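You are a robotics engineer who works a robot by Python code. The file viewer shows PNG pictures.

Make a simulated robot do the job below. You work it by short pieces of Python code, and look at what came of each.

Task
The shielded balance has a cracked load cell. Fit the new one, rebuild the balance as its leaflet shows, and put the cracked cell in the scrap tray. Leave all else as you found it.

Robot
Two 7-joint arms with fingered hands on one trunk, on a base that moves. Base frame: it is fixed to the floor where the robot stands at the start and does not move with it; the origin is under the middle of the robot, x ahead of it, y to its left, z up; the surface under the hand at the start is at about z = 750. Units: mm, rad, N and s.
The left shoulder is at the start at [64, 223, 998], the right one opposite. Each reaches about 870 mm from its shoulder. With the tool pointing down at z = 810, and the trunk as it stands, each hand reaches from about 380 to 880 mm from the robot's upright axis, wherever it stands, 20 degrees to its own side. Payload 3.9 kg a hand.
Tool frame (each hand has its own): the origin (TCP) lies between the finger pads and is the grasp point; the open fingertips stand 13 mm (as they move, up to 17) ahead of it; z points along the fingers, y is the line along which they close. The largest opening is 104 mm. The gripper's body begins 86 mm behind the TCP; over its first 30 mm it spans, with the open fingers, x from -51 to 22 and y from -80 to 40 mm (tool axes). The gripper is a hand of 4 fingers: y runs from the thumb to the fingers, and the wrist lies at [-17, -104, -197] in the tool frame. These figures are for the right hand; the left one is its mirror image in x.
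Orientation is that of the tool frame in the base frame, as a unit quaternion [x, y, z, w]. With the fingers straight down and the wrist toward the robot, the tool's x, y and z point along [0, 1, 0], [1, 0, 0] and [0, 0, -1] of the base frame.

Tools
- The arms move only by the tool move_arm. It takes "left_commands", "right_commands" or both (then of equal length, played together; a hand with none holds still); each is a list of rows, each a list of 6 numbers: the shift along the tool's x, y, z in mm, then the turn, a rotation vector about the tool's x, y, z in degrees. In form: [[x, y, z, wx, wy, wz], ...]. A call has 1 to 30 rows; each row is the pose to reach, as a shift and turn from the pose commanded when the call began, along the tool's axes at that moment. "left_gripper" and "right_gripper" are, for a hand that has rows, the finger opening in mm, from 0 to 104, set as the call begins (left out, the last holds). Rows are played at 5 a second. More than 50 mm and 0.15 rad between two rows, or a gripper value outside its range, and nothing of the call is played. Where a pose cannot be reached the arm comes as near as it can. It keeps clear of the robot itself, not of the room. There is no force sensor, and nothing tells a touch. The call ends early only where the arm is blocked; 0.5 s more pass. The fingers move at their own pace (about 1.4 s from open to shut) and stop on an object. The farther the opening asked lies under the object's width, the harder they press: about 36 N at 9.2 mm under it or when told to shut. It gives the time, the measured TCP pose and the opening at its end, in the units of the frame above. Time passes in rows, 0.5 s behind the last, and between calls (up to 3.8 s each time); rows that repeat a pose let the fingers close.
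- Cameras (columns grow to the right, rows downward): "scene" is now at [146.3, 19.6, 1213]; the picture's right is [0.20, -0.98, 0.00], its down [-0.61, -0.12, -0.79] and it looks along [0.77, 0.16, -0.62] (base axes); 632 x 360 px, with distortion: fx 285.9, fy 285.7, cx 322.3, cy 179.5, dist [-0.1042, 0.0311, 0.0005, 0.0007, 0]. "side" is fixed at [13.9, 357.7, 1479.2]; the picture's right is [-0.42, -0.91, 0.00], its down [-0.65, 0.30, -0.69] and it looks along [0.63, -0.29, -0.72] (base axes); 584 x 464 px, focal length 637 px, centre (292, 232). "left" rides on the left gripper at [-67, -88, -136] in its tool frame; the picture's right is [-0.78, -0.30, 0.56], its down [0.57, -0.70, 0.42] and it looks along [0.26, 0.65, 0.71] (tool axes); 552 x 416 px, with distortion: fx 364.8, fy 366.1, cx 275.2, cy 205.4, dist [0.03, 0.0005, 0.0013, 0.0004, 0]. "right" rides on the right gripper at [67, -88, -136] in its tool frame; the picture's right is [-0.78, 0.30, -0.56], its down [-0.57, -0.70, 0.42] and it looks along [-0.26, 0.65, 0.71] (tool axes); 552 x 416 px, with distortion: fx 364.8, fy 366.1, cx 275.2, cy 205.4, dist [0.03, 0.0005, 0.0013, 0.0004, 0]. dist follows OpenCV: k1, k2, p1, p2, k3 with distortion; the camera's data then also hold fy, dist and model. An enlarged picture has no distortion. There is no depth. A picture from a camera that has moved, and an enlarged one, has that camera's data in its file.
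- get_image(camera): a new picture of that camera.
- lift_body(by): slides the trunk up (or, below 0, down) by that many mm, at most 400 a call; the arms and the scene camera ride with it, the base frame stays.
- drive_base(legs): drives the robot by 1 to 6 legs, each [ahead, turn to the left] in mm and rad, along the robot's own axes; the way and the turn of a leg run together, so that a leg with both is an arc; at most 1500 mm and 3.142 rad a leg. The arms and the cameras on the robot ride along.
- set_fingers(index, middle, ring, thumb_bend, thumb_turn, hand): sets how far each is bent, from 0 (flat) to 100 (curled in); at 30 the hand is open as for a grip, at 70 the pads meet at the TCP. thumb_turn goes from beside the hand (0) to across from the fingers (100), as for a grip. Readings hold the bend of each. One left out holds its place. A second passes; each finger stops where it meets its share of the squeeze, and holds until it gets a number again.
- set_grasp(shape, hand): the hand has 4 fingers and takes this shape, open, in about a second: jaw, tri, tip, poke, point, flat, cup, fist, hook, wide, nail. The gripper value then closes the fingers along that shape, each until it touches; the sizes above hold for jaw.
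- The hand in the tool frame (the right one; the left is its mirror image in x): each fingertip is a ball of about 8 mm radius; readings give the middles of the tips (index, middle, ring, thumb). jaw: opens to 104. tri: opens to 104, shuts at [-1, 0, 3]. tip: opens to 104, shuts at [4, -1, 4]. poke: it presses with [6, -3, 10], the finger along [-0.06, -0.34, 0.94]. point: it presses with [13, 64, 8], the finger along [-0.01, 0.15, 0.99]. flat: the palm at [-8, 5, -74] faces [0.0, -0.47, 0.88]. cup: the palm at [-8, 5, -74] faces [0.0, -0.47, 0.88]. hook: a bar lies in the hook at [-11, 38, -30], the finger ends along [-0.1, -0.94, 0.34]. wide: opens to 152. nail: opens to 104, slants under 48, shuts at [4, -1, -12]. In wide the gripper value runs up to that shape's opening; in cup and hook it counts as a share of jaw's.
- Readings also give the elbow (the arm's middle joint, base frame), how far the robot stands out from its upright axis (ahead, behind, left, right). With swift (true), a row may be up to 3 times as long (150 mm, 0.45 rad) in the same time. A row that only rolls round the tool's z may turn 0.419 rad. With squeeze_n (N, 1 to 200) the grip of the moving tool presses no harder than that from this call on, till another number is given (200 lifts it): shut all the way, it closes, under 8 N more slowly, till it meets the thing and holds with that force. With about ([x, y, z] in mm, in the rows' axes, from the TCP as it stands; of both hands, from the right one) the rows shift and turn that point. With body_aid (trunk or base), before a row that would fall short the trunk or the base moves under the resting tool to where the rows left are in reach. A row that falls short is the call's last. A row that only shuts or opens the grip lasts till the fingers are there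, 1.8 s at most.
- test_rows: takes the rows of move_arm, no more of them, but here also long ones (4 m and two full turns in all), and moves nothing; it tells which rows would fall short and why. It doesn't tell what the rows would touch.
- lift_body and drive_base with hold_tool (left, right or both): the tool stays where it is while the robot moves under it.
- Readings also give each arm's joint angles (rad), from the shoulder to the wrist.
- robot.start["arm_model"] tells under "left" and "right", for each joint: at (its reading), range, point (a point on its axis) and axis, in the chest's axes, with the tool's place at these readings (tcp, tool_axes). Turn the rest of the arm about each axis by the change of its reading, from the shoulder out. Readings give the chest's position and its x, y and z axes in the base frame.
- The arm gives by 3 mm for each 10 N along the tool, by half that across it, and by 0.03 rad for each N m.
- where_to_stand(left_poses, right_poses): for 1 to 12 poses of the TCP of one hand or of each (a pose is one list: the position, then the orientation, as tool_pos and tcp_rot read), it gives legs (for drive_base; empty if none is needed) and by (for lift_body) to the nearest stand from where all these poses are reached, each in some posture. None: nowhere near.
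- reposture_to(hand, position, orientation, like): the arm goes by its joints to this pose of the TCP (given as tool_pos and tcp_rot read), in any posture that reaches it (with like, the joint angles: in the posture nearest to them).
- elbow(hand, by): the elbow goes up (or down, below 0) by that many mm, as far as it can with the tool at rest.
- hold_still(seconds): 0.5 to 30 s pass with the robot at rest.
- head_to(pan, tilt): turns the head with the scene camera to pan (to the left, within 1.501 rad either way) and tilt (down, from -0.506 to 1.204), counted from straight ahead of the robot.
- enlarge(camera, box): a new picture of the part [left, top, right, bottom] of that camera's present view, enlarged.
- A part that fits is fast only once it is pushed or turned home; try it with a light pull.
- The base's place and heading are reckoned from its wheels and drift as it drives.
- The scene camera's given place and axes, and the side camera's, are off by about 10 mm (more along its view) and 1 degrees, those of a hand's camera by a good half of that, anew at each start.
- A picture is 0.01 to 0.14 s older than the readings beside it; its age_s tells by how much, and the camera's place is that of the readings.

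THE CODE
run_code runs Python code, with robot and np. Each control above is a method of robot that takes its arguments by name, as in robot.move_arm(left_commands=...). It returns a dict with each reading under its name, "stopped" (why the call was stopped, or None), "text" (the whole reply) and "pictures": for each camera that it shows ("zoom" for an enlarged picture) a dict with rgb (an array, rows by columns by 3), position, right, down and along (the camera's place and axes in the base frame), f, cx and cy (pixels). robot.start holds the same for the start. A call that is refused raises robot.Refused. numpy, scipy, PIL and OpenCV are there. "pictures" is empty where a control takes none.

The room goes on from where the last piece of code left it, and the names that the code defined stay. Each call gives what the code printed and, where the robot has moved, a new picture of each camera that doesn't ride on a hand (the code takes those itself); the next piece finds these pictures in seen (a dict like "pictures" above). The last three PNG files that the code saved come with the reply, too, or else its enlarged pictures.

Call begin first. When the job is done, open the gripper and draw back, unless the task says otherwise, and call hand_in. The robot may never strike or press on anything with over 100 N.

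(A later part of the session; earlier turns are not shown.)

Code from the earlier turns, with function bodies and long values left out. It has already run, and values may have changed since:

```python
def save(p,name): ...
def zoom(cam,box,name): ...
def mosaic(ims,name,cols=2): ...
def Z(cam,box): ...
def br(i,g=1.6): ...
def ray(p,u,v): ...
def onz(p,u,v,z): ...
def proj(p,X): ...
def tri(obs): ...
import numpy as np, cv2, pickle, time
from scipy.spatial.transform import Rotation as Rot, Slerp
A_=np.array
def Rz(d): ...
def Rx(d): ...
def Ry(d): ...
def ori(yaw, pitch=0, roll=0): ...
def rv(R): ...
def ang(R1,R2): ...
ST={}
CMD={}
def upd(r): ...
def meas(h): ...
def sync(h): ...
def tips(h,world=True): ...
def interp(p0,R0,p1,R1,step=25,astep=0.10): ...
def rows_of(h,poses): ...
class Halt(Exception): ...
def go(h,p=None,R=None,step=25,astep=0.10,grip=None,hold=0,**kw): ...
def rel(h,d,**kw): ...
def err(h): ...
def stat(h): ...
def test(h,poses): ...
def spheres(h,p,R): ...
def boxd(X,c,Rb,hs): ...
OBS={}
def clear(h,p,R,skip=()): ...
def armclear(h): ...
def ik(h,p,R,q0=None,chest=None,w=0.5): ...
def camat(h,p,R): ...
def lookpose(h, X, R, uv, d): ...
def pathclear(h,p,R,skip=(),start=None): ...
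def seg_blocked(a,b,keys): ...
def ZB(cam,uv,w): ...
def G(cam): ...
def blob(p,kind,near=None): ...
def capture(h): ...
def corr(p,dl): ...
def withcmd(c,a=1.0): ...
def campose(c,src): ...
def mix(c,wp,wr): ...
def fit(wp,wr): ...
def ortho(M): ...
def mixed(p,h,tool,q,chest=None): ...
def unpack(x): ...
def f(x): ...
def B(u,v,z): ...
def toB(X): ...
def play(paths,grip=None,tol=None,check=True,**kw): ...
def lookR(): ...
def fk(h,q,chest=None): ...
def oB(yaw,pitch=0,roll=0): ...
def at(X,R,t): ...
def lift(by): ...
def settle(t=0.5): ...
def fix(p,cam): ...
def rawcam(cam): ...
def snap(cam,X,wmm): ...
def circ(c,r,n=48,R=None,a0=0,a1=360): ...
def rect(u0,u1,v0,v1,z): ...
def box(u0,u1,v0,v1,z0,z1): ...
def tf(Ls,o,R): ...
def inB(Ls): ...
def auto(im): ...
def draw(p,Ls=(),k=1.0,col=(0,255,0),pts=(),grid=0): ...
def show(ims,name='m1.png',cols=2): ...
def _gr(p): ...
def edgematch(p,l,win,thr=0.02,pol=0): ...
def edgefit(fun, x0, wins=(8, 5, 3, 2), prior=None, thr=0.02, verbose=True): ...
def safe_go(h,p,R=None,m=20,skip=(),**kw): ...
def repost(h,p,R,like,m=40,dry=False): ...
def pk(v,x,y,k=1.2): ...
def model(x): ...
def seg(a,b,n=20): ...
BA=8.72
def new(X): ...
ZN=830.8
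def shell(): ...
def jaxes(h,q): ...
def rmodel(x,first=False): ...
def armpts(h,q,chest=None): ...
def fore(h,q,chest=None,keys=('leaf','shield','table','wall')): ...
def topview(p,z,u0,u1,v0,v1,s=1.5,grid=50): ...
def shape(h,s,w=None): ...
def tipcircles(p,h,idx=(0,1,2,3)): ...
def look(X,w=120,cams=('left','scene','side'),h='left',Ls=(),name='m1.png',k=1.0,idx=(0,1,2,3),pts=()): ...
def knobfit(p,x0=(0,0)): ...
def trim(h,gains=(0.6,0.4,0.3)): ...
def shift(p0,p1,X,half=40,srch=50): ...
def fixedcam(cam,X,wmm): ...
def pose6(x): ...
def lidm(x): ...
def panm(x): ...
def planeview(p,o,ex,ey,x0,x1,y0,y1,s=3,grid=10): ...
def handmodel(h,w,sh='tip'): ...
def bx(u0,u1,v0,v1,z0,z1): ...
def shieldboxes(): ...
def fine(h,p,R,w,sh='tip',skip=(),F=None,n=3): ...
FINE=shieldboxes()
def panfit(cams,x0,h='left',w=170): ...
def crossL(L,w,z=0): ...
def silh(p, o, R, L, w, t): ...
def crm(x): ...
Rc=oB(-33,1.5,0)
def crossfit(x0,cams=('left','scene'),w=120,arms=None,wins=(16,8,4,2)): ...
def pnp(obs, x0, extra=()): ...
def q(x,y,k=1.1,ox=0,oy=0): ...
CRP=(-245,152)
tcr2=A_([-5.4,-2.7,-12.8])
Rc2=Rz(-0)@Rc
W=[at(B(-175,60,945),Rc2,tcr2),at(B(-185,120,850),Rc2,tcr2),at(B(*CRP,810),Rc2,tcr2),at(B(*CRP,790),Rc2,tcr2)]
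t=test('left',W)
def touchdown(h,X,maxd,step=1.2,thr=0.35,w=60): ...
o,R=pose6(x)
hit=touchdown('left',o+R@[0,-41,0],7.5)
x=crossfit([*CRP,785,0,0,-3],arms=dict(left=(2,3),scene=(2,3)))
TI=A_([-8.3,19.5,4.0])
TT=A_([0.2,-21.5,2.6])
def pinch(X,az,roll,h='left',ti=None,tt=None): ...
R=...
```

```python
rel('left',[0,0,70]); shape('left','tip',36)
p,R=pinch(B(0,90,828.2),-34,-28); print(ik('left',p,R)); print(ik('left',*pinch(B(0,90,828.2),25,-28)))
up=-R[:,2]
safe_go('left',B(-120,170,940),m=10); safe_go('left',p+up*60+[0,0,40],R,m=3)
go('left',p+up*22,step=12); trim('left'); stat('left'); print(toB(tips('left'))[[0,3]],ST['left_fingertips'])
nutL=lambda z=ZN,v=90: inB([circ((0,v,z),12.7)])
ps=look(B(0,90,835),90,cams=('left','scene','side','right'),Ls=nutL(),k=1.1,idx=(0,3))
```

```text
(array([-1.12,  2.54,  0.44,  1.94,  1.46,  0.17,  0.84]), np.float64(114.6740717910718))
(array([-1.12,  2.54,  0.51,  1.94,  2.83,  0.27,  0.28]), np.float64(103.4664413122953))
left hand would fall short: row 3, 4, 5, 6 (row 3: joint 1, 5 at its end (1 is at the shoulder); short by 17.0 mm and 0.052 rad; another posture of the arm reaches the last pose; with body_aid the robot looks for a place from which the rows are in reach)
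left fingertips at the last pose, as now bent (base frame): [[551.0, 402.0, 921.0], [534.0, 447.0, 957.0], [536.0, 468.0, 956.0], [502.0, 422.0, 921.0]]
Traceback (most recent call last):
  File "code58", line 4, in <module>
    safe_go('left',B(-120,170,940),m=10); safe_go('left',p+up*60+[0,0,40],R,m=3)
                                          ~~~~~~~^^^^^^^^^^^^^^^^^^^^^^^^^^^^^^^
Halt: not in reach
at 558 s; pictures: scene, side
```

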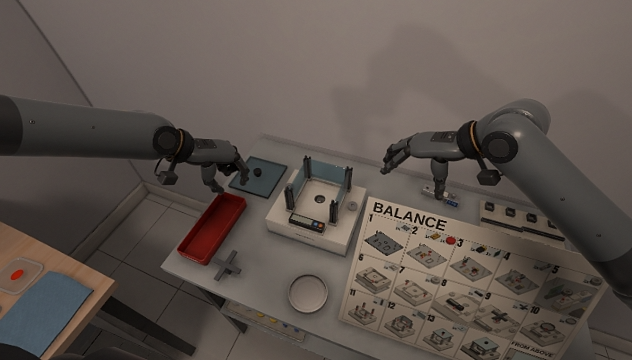

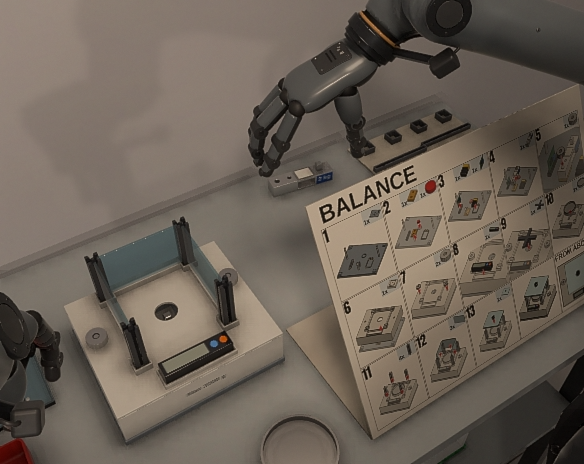

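```python
stat('left')
QL=A_([0.6,0.9,-0.5,1.7,1.2,-1.2,0.])
try:
    r=upd(robot.elbow(hand='left',by=-200)); stat('left')
except Exception as e: print(e)
p,R=pinch(B(0,90,828.2),-34,-28); up=-R[:,2]
print(ik('left',p,R,QL)); print(ik('left',*pinch(B(0,90,828.2),25,-28),QL))
print(test('left',[(p+up*60+[0,0,40],R),(p,R),pinch(B(0,90,828.2),25,-28)]))
```

```text
left pos [386.2, 445.8, 940.2] err [ 1.09 -1.79  0.2 ] [-0.01  0.01  0.29] w 34.6 bend [56.0, 93.0, 95.0, 57.0, 100.0] elb [10.3, 494.0, 1346.7] q [-0.853, 2.133, 0.436, 2.079, 2.124, -0.284, -0.426]
left pos [385.2, 445.4, 937.4] err [ 0.09 -2.19 -2.6 ] [0.02 0.17 0.45] w 34.6 bend [56.0, 93.0, 95.0, 57.0, 100.0] elb [0.7, 497.9, 1332.0] q [-1.018, 2.075, 0.606, 2.08, 1.99, -0.319, -0.344]
(array([ 0.47,  0.76, -0.4 ,  1.37,  1.45, -1.12, -0.19]), np.float64(0.0013122240393414145))
(array([ 0.1 ,  0.64, -0.4 ,  1.81,  0.29, -0.96,  1.3 ]), np.float64(0.031734070916529064))
left hand would fall short: row 1, 2, 3 (row 1: joint 1, 5 at its end (1 is at the shoulder); short by 90.0 mm and 0.314 rad; another posture of the arm reaches the last pose; with body_aid the robot looks for a place from which the rows are in reach)
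left fingertips at the last pose, as now bent (base frame): [[538.0, 401.0, 828.0], [491.0, 411.0, 863.0], [474.0, 424.0, 863.0], [496.0, 370.0, 828.0]]
at 561 s; pictures: scene, side
```

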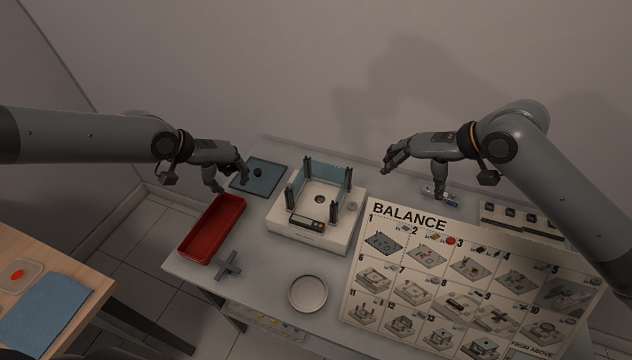

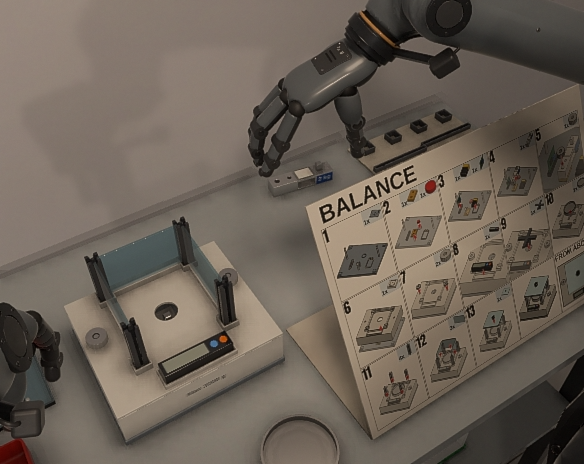

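```python
sync('left')
rel('left',[0,0,50])
pp,RR=B(-60,170,1020),oB(-30)
repost('left',pp,RR,QL,dry=True)
repost('left',pp,RR,QL,m=40)
print(test('left',[(p+up*60+[0,0,40],R),(p,R),pinch(B(0,90,828.2),25,-28)]))
```

```text
repost q [ 0.22  1.12 -0.01  2.02  1.34 -1.3  -0.13] e 0.0 clear (97.14416711189777, 'shield') dev 76 elbow [-474.95  277.91 1107.4 ]
repost q [ 0.22  1.12 -0.01  2.02  1.34 -1.3  -0.13] e 0.0 clear (97.14416711189777, 'shield') dev 76 elbow [-474.95  277.91 1107.4 ]
left pos [444.2, 456.3, 1020.4] err [-0.22 -0.39  0.4 ] [0.   0.   0.09] w 34.6 bend [56.0, 93.0, 95.0, 57.0, 100.0] elb [17.7, 502.3, 1108.0] q [0.216, 1.117, -0.01, 2.019, 1.326, -1.299, -0.124]
every row is in reach
left fingertips at the last pose, as now bent (base frame): [[538.0, 402.0, 828.0], [490.0, 412.0, 864.0], [473.0, 424.0, 863.0], [495.0, 371.0, 828.0]]
at 567 s; pictures: scene, side
```

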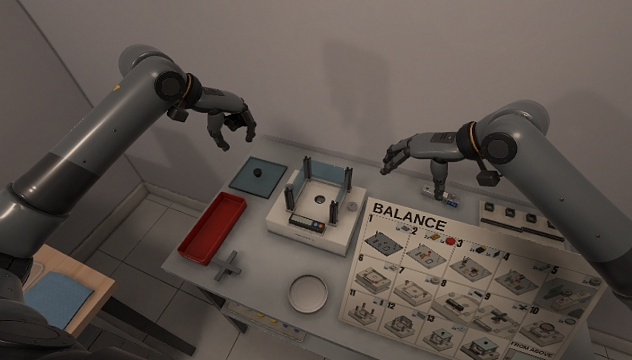

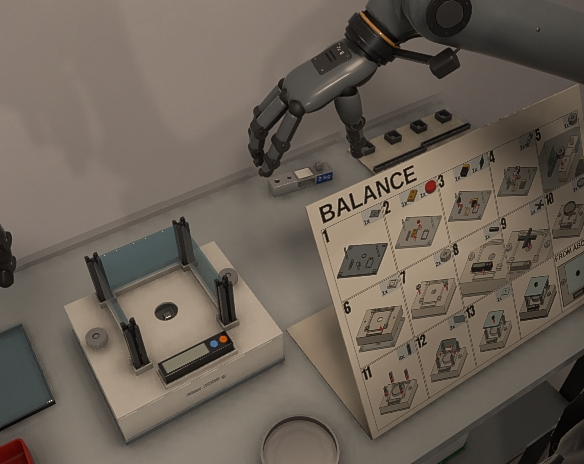

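```python
def finepath(h,P,w,sh='tip',skip=('cover',),F=None):
    return min((fine(h,p,R,w,sh,skip,F,1)[0] for p,R in P),key=lambda x:x[0])
p,R=pinch(B(0,90,828.2),-10,-28); up=-R[:,2]
P=interp(*CMD['left'],p+up*60+[0,0,30],R); print(finepath('left',P,36))
play({'left':P}); go('left',p+[0,0,16],step=12); trim('left'); stat('left'); print(toB(tips('left'))[[0,3]],ST['left_fingertips'])
nutL=lambda z=ZN,v=90: inB([circ((0,v,z),12.7)])
ps=look(B(0,90,835),90,cams=('left','scene','side','right'),Ls=nutL(),k=1.1,idx=(0,3))
```

```text
(46.4, 'post11')
left pos [516.2, 391.7, 846.0] err [ 0.18 -0.24  0.84] [-0.06  0.13  0.19] w 34.6 bend [56.0, 93.0, 95.0, 57.0, 100.0] elb [54.7, 434.1, 1019.0] q [0.241, 0.735, -0.29, 1.681, 1.025, -0.99, 0.398]
[[ 25.93  85.85 845.1 ]
 [-25.95  92.41 845.53]] [[-8.9, 24.6, 3.8], [10.9, -4.0, -44.9], [30.1, -6.3, -54.0], [-0.5, -27.0, 2.9]]
at 582 s; pictures: scene, side, m1.png
```

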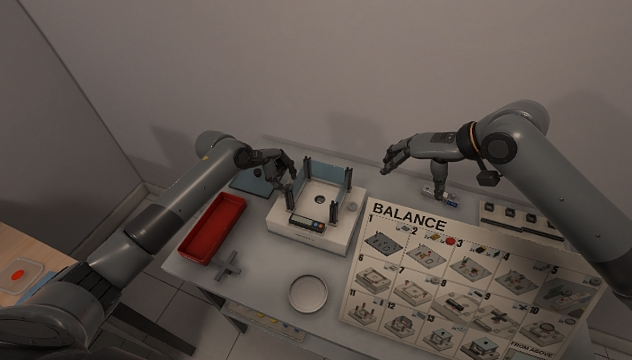

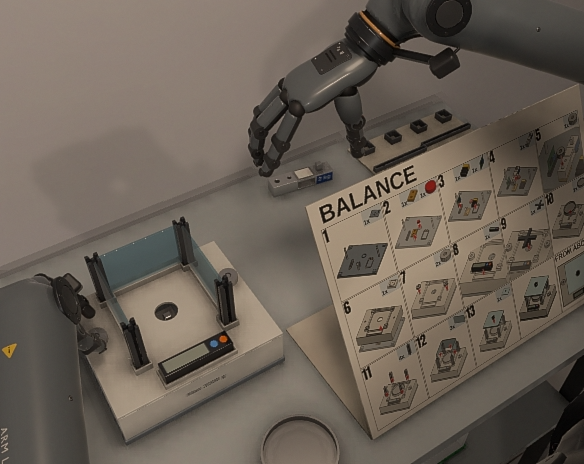

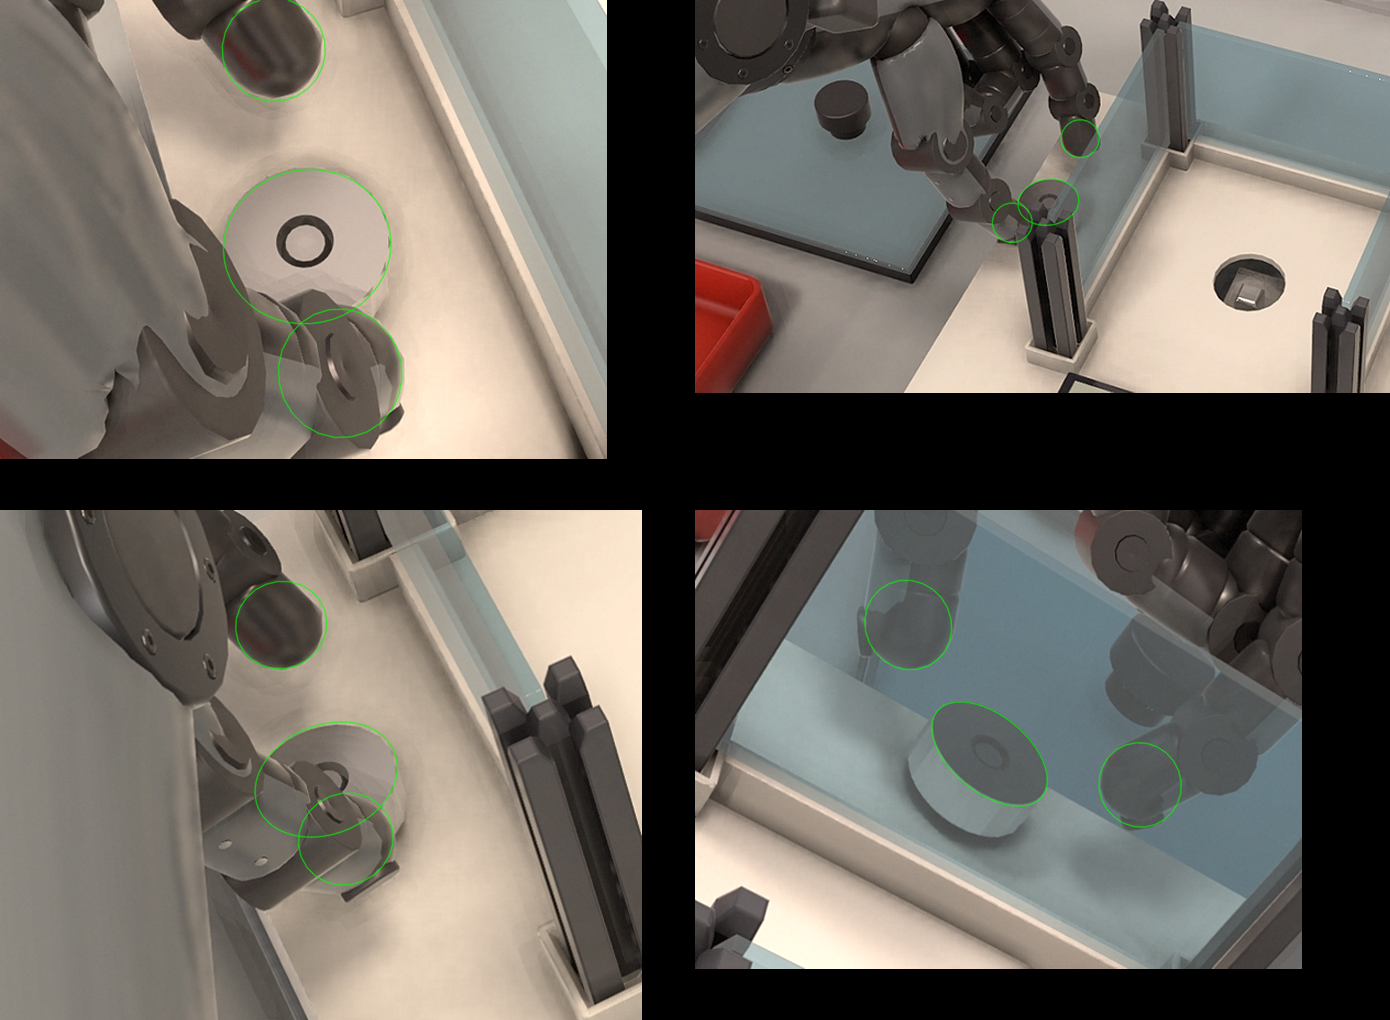

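```python
NX=B(0,90,ZN); camN=fixedcam('right',NX,55); n0=camN()
camB=fixedcam('side',B(-90,-30,836),160); b0=camB()
def arc(X,z0,z1,a0,a1,roll,h='left',da=6):
    n=int(np.ceil(abs(a1-a0)/da)); return [pinch(A_([X[0],X[1],z0+(z1-z0)*k/n]),a0+(a1-a0)*k/n,roll,h) for k in range(1,n+1)]
def nutz(p,p0=None):
    def m(x): return [(p,circ(NX+[x[0],x[1],x[2]],12.7,40))]
    return edgefit(m,[0,0,0],wins=(10,5,3),prior=[.01,.01,5],verbose=False)
zz=828.0
go('left',*pinch([NX[0],NX[1],zz],-10,-28),step=5); play({'left':arc(NX,zz,zz,-10,-34,-28)}); settle(); stat('left')
go('left',grip=0,hold=3,squeeze_n=22); settle(); stat('left'); print(toB(tips('left'))[[0,3]])
n1=camN(); l1=snap('left',NX,70)
play({'left':arc(NX,zz,zz,-34,24,-28,da=4)}); settle(); stat('left'); print(toB(tips('left'))[[0,3]])
n2=camN(); l2=snap('left',NX,70)
go('left',grip=36,hold=2); settle(); n3=camN(); l3=snap('left',NX,70)
print('balance',shift(b0,camB(),B(-90,-30,836)),'nut',shift(n0,n3,NX,half=60))
show([draw(v,nutL(),0.8) for v in(n1,n2,n3,l1,l2,l3)],cols=3)
```

```text
left pos [518.5, 391.9, 828.9] err [ 0.37  0.48 -0.06] [ 0.05 -0.18 -0.09] w 34.6 bend [56.0, 93.0, 95.0, 57.0, 100.0] elb [111.6, 436.0, 1039.2] q [0.447, 0.723, -0.335, 1.374, 1.393, -1.157, -0.197]
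left pos [517.5, 391.2, 828.9] err [-0.63 -0.22 -0.06] [ 0.13 -0.11 -0.11] w 19.5 bend [64.0, 100.0, 100.0, 62.0, 100.0] elb [111.6, 436.0, 1039.2] q [0.447, 0.723, -0.337, 1.375, 1.391, -1.157, -0.195]
[[ 13.98  80.   827.91]
 [-14.49 102.2  828.08]]
left pos [513.1, 390.3, 828.1] err [ 0.03 -0.84 -0.86] [-0.23 -0.08  0.09] w 19.7 bend [64.0, 100.0, 100.0, 62.0, 100.0] elb [26.9, 375.3, 968.7] q [0.072, 0.506, -0.293, 1.808, 0.271, -1.007, 1.136]
[[ 16.03  96.4  827.12]
 [-15.86  82.85 825.83]]
balance (array([ 0.01, -0.01]), 0.999277651309967) nut (array([-0.04, -0.13]), 0.7392153739929199)
at 604 s; pictures: scene, side, m1.png
```

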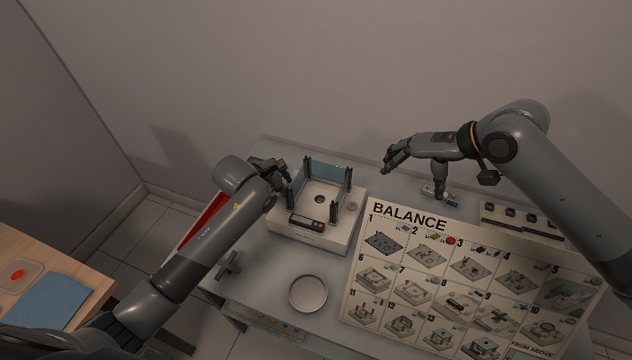

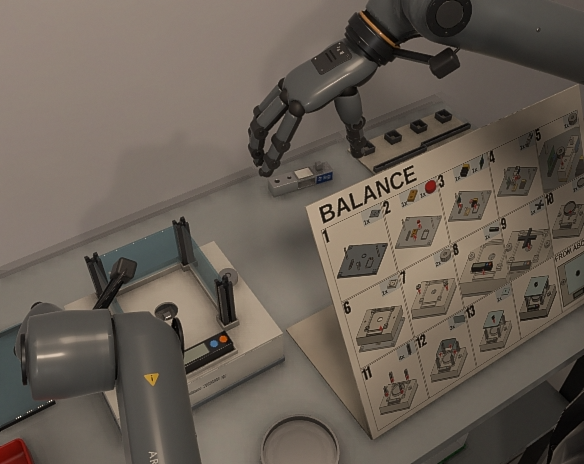

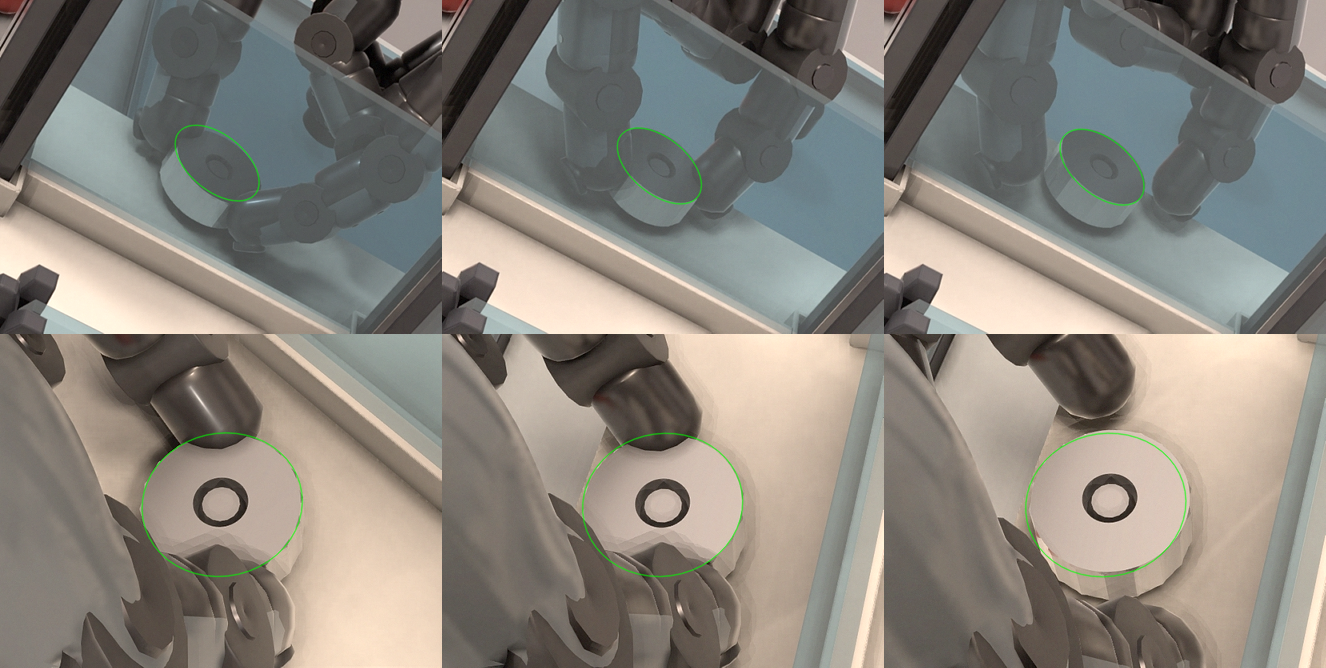

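```python
def nutheight(p,z0,X=NX,dxy=(0,0),r=12.8):
    def m(x): return [(p,circ(X+[dxy[0],dxy[1],x[0]],r,40))]
    return edgefit(m,[z0],wins=(8,4,2),prior=[5],verbose=False)[0]
# reference: fit the untouched nut in the fixed right picture
xr=edgefit(lambda x:[(n0,circ(NX+[x[0],x[1],0],x[2],40))],[0,0,12.8],wins=(8,4,2),prior=[2,2,1]); print(xr)
def nh(z0):
    p=camN(); 
    for k in('position','right','down','along'): p[k]=n0[k]
    return nutheight(p,z0,NX,xr[:2],xr[2]),p
t0=time.time(); H=[nh(0.1)[0]]; print(H); ims=[]
for k in range(6):
    play({'left':arc(NX,zz,zz,24,-34,-28,da=8)},check=False)
    go('left',grip=0,hold=0,squeeze_n=18)
    wq=ST['left_width']
    play({'left':arc(NX,zz,zz,-34,24,-28,da=6)},check=False); e=err('left')[0]
    go('left',grip=36,hold=0); settle()
    h_,p=nh(H[-1]); H.append(h_); print(k,round(h_,2),wq,ST['left_width'],e,ST['left_joint angles'],round(time.time()-t0),ST['clock']); ims.append(draw(p,[circ(NX+[xr[0],xr[1],h_],xr[2])],0.8))
print('balance',shift(b0,camB(),B(-90,-30,836))); show(ims,cols=3)
```

```text
fit n 44 of 41 med px 0.06
[-0.01  0.36 12.57]
[np.float64(0.15592501241106657)]
0 0.38 21.0 35.7 [ 1.43 -1.54  0.34] [0.077, 0.55, -0.325, 1.813, 0.276, -0.995, 1.18] 19 615.3
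1 0.58 21.6 37.6 [ 2.43 -3.34  1.14] [0.084, 0.588, -0.351, 1.812, 0.293, -0.976, 1.215] 36 624.5
2 0.8 22.8 37.5 [ 1.23 -3.04  0.34] [0.091, 0.63, -0.384, 1.817, 0.298, -0.96, 1.264] 54 633.9
3 0.94 21.2 37.2 [-0.47 -0.94 -0.56] [0.099, 0.681, -0.415, 1.826, 0.319, -0.944, 1.302] 70 643.8
4 1.15 21.1 37.7 [ 0.93 -0.84  0.14] [0.113, 0.721, -0.454, 1.82, 0.319, -0.92, 1.347] 84 653.5
5 1.34 22.0 35.9 [ 1.13 -0.14 -1.46] [0.131, 0.768, -0.492, 1.826, 0.326, -0.909, 1.403] 100 663.1
balance (array([0.01, 0.  ]), 0.9982151985168457)
at 664 s; pictures: scene, side, m1.png
```

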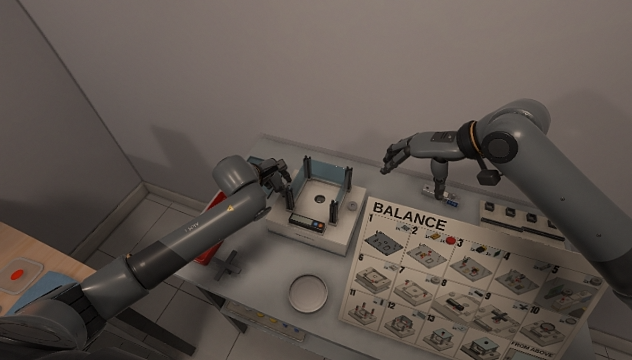

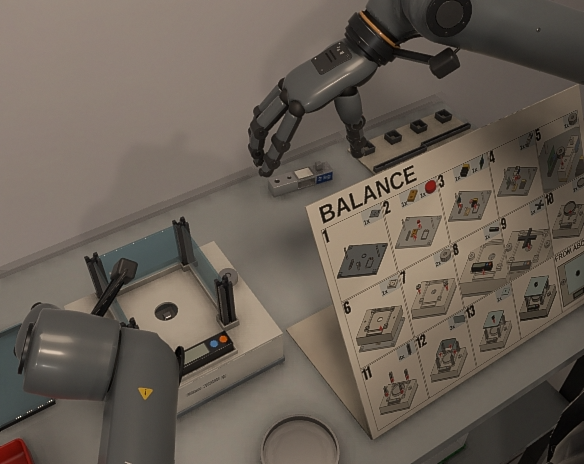

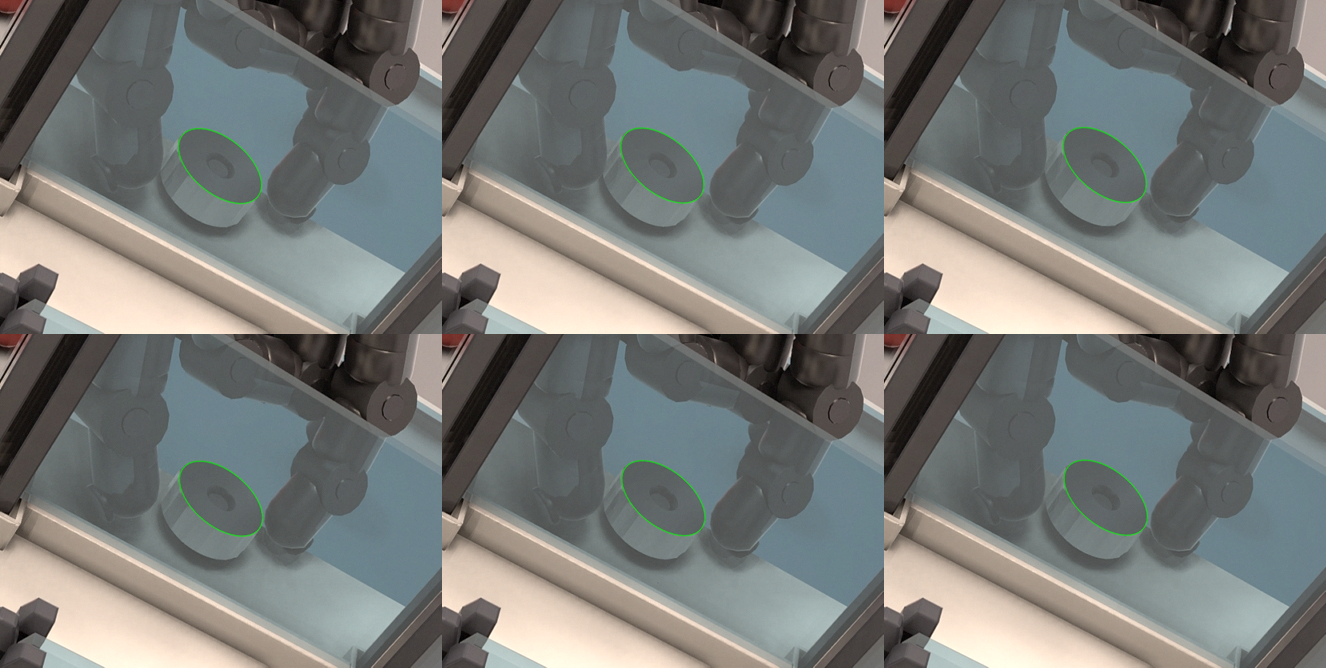

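```python
def keep_elbow(h,zmax):
    if ST[h+'_elbow'][2]>zmax+12:
        upd(robot.elbow(hand=h,by=float(zmax-ST[h+'_elbow'][2]-10)))
def nudge(h,k=0.3):
    p,R=CMD[h]; pm,Rm=meas(h); CMD[h]=(p+k*(pm-p),Rot.from_rotvec(k*rv(Rm@R.T)).as_matrix()@R)
def unscrew(n,a0=-34,a1=24,roll=-28,zbase=827.0):
    for k in range(n):
        z=zbase+H[-1]
        nudge('left'); play({'left':arc(NX,z,z,a1,a0,roll,da=8)},check=False); nudge('left',0.2)
        go('left',*pinch([NX[0],NX[1],z],a0,roll),grip=0,squeeze_n=16); wq=ST['left_width']
        play({'left':arc(NX,z,z+2.0,a0,a1,roll,da=6)},check=False); e=err('left')[0]
        h_,p=nh(H[-1]+0.3); H.append(h_); print(len(H),round(h_,2),wq,e,ST['left_elbow'],ST['left_joint angles'][:3])
        if h_-H[-2]>0.6 or wq<15: return p
        go('left',*pinch([NX[0],NX[1],z],a1,roll),grip=36)
        keep_elbow('left',975)
    return p
p=unscrew(8); print('balance',shift(b0,camB(),B(-90,-30,836)))
show([draw(p,[circ(NX+[xr[0],xr[1],H[-1]],xr[2])],1.1),draw(snap('left',NX,70),[],1.1)])
```

```text
8 2.03 26.6 [-0.07 -0.94 -0.6 ] [28.4, 441.9, 1022.6] [0.155, 0.831, -0.543]
balance (array([0.01, 0.  ]), 0.9980179071426392)
at 673 s; pictures: scene, side, m1.png
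```

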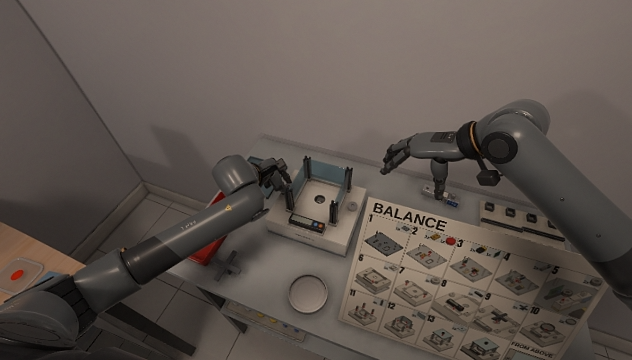

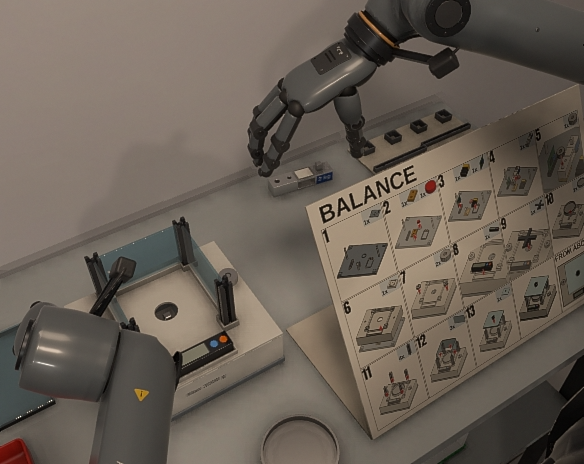

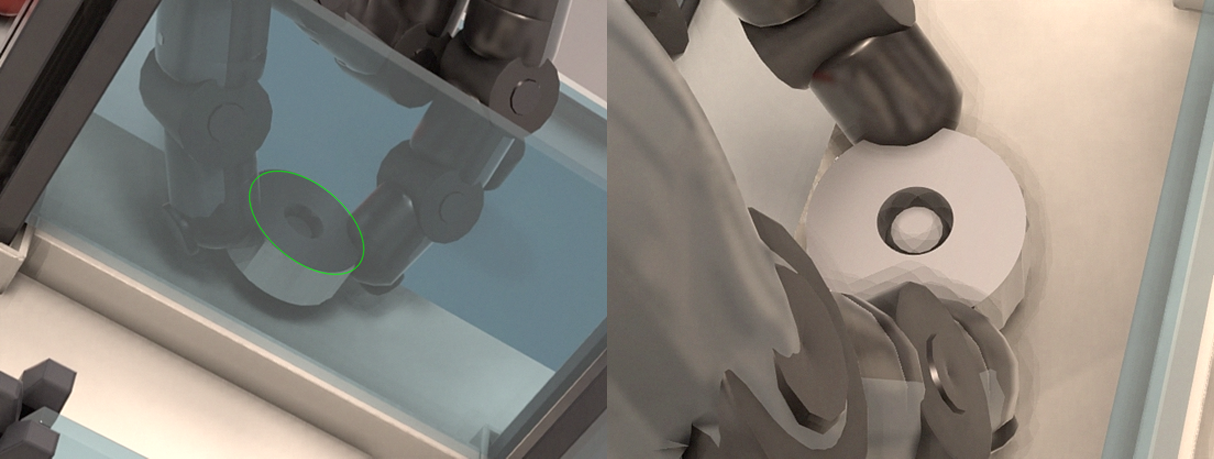

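```python
stat('left'); ims=[]
for k in range(2):
    rel('left',[0,0,1.5]); settle(); h_,p=nh(H[-1]+1); H.append(h_); print(h_,ST['left_tool_pos'],ST['left_width']); ims+=[draw(p,[circ(NX+[xr[0],xr[1],h_],xr[2])],1.1),draw(snap('left',NX,70),[],1.1)]
    if H[-1]-H[-2]<0.4: break
show(ims)
```

```text
left pos [513.0, 390.2, 830.7] err [-0.07 -0.94 -0.6 ] [-0.23 -0.08  0.09] w 20.5 bend [63.0, 100.0, 100.0, 61.0, 100.0] elb [28.4, 441.9, 1022.6] q [0.155, 0.831, -0.543, 1.831, 0.346, -0.883, 1.461]
2.067442171476593 [512.8, 390.3, 830.9] 19.8
at 678 s; pictures: scene, side, m1.png
```

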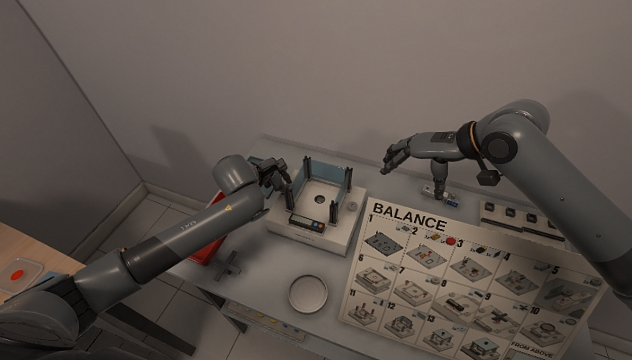

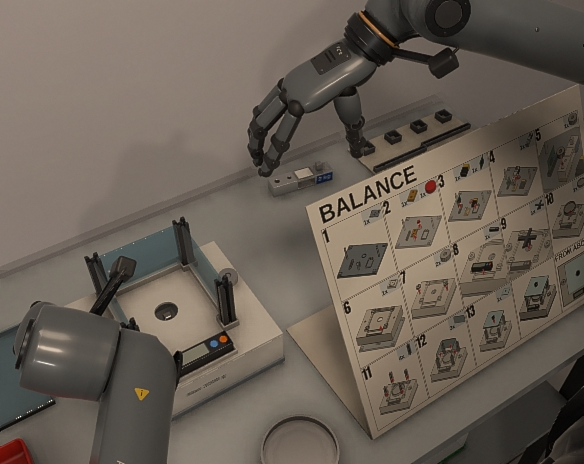

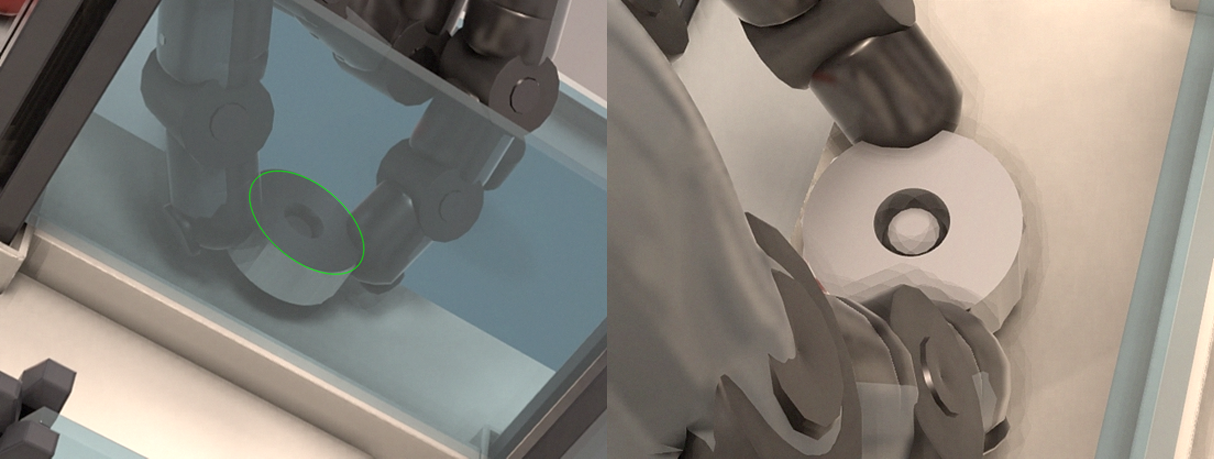

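```python
xh=edgefit(lambda x:[(n0,circ(NX+[x[0],x[1],0],x[2],24))],[xr[0],xr[1],4.3],wins=(4,3,2),prior=[.5,.5,.5],thr=0.01); print(xh)
def nh(z0):
    p=camN()
    for k in('position','right','down','along'): p[k]=n0[k]
    best=None
    for dz in np.arange(-1,3.1,0.1):
        uv=proj(p,circ(NX+[xh[0],xh[1],z0+dz],xh[2]-0.35,32)).astype(np.float32); uo=proj(p,circ(NX+[xh[0],xh[1],z0+dz],xh[2]+0.45,32)).astype(np.float32); g=_gr(p).mean(2)
        sc=(cv2.remap(g,uo[None,:,0],uo[None,:,1],1)-cv2.remap(g,uv[None,:,0],uv[None,:,1],1)).mean()
        if best is None or sc>best[0]: best=(sc,z0+dz)
    return best[1],p
print(nh(1.5)[0])
H=H[:7]+[1.5]
def unscrew(n,a0=-34,a1=24,roll=-28,zbase=827.0):
    for k in range(n):
        z=zbase+H[-1]
        go('left',*pinch([NX[0],NX[1],z+0.5],a1,roll)); go('left',grip=36); keep_elbow('left',985)
        nudge('left'); play({'left':arc(NX,z,z,a1,a0,roll,da=8)},check=False); nudge('left',0.2)
        go('left',*pinch([NX[0],NX[1],z],a0,roll)); go('left',grip=0,squeeze_n=16); wq=ST['left_width']
        play({'left':arc(NX,z,z+2.3,a0,a1,roll,da=6)},check=False); e=err('left')[0]
        h_,p=nh(H[-1]+0.2); H.append(h_); print(len(H),round(h_,2),wq,e,ST['left_elbow'],ST['left_joint angles'][:3])
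        if h_-H[-2]>0.8 or wq<15: return p
    return p
p=unscrew(8); print('balance',shift(b0,camB(),B(-90,-30,836)))
show([draw(p,[circ(NX+[xh[0],xh[1],H[-1]],xh[2])],1.1),draw(snap('left',NX,70),[],1.1)])
```

```text
fit n 28 of 25 med px 0.13
[-0.02  0.36  4.3 ]
1.7999999999999998
9 1.6 21.4 [ 1.33 -0.84 -0.06] [23.3, 400.7, 984.1] [0.094, 0.618, -0.37]
10 1.9 22.7 [ 0.53 -0.34 -0.36] [25.3, 410.7, 990.8] [0.105, 0.663, -0.403]
11 2.2 22.3 [ 0.13 -0.74 -0.96] [22.4, 421.7, 1000.6] [0.12, 0.716, -0.445]
12 2.5 19.9 [ 0.63  0.06 -0.66] [22.1, 394.0, 981.7] [0.089, 0.6, -0.354]
13 2.4 20.7 [ 0.63  0.76 -0.06] [22.3, 406.3, 987.6] [0.096, 0.641, -0.386]
14 2.8 19.7 [-0.27 -0.14 -0.46] [26.9, 416.5, 999.4] [0.112, 0.698, -0.433]
15 2.9 21.0 [0.13 1.06 0.44] [25.2, 390.5, 977.8] [0.087, 0.579, -0.34]
16 3.1 21.3 [ 0.43 -0.94 -0.16] [25.8, 399.3, 984.3] [0.094, 0.616, -0.37]
balance (array([0.01, 0.01]), 0.9963869452476501)
at 766 s; pictures: scene, side, m1.png
```

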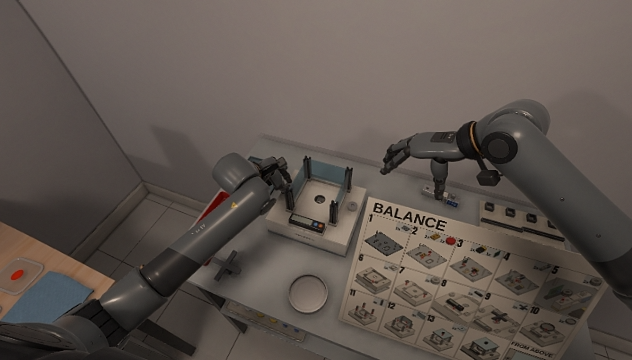

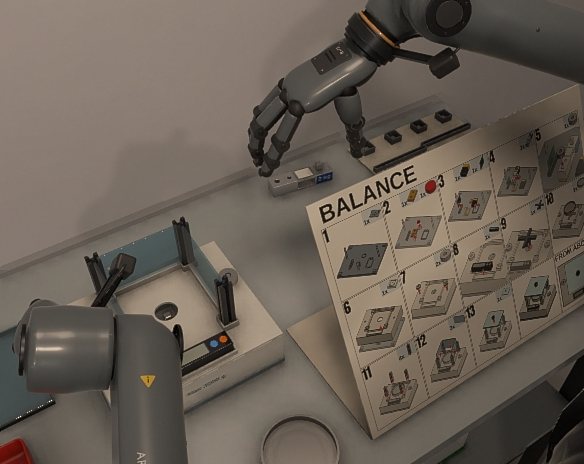

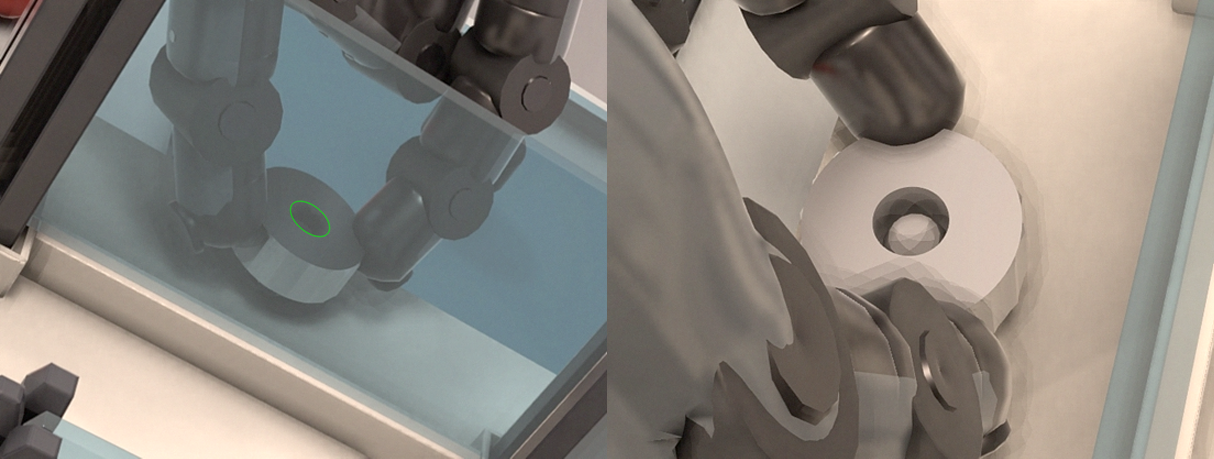

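```python
t0=time.time()
p=unscrew(14); print('balance',shift(b0,camB(),B(-90,-30,836)),time.time()-t0)
show([draw(p,[circ(NX+[xh[0],xh[1],H[-1]],xh[2])],1.1),draw(snap('left',NX,70),[],1.1)])
```

```text
17 3.3 20.9 [ 0.23  0.36 -0.76] [24.9, 410.5, 989.6] [0.105, 0.661, -0.401]
18 3.7 22.7 [ 0.73 -0.14 -0.46] [24.4, 420.8, 996.1] [0.113, 0.705, -0.435]
19 4.0 18.5 [ 0.23  0.26 -1.66] [22.7, 393.7, 980.4] [0.084, 0.585, -0.347]
20 4.1 18.6 [-0.47  0.26  0.04] [22.2, 407.2, 988.3] [0.096, 0.646, -0.384]
21 4.3 22.6 [-0.17  0.46  0.94] [26.7, 414.2, 993.8] [0.105, 0.682, -0.414]
22 4.6 22.8 [-0.27  1.06 -0.76] [24.5, 424.2, 1002.4] [0.12, 0.728, -0.449]
23 4.7 22.1 [ 0.53  0.76 -0.96] [24.9, 402.1, 983.1] [0.093, 0.616, -0.367]
24 5.0 19.3 [ 0.03  0.26 -0.96] [26.8, 409.1, 988.1] [0.105, 0.661, -0.398]
25 7.3 21.8 [-0.67  0.36 -1.16] [20.4, 421.1, 998.7] [0.115, 0.714, -0.44]
balance (array([0.02, 0.03]), 0.9861016273498535) 129.47028350830078
at 867 s; pictures: scene, side, m1.png
```

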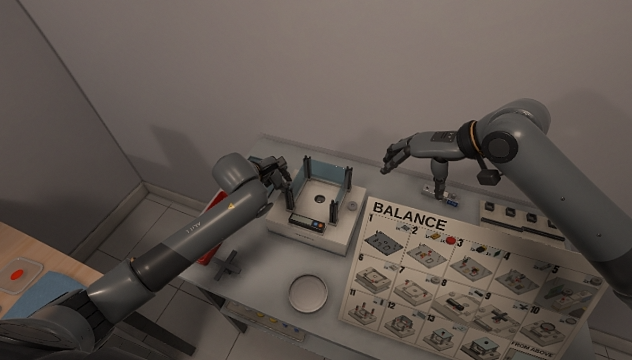

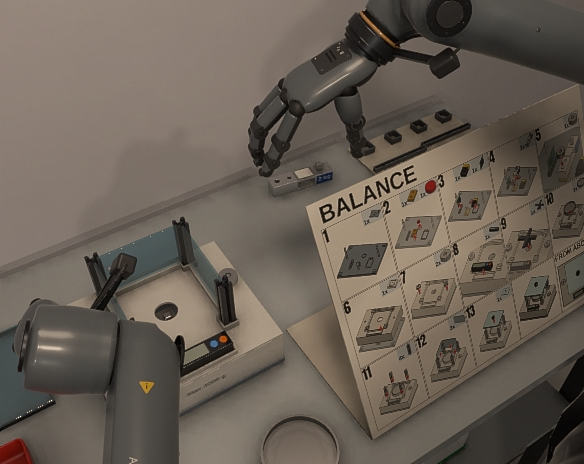

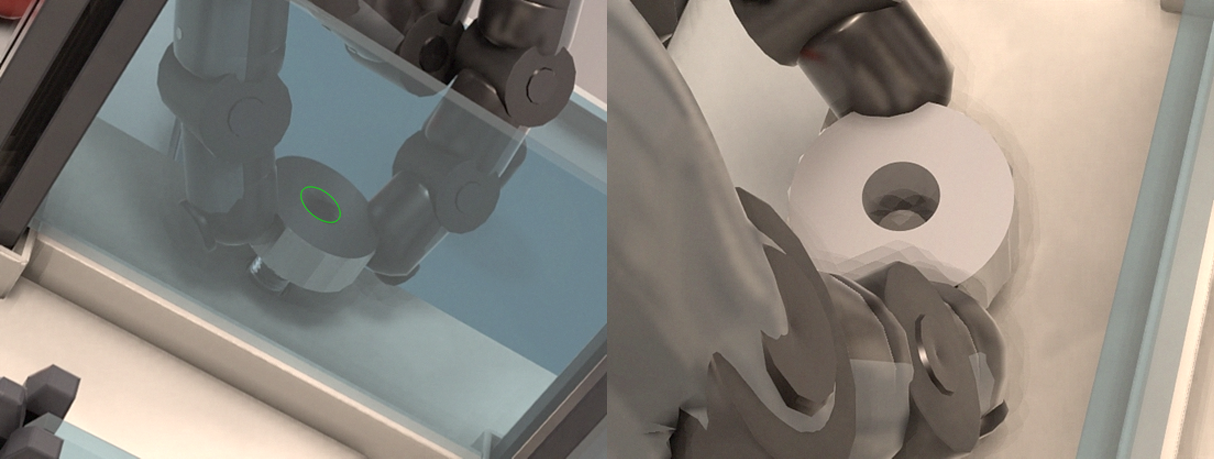

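```python
rel('left',[0,0,16],step=3); settle(); stat('left')
zc=827+5+2.3+16
play({'left':arc(NX,zc,zc+8,24,-10,-28,da=5)}); settle()
a1=snap('right',B(0,90,843),70); a2=snap('left',B(0,90,850),75); a3=snap('side',B(0,90,840),80); a4=snap('scene',B(0,90,840),80)
show([draw(v,[],1.1) for v in(a1,a2,a3,a4)])
```

```text
left pos [513.3, 390.4, 852.1] err [ 0.23 -0.74  0.84] [-0.13 -0.36  0.27] w 20.9 bend [64.0, 100.0, 100.0, 63.0, 100.0] elb [26.6, 427.0, 1002.3] q [0.122, 0.733, -0.421, 1.874, 0.346, -0.988, 1.344]
at 878 s; pictures: scene, side, m1.png
```

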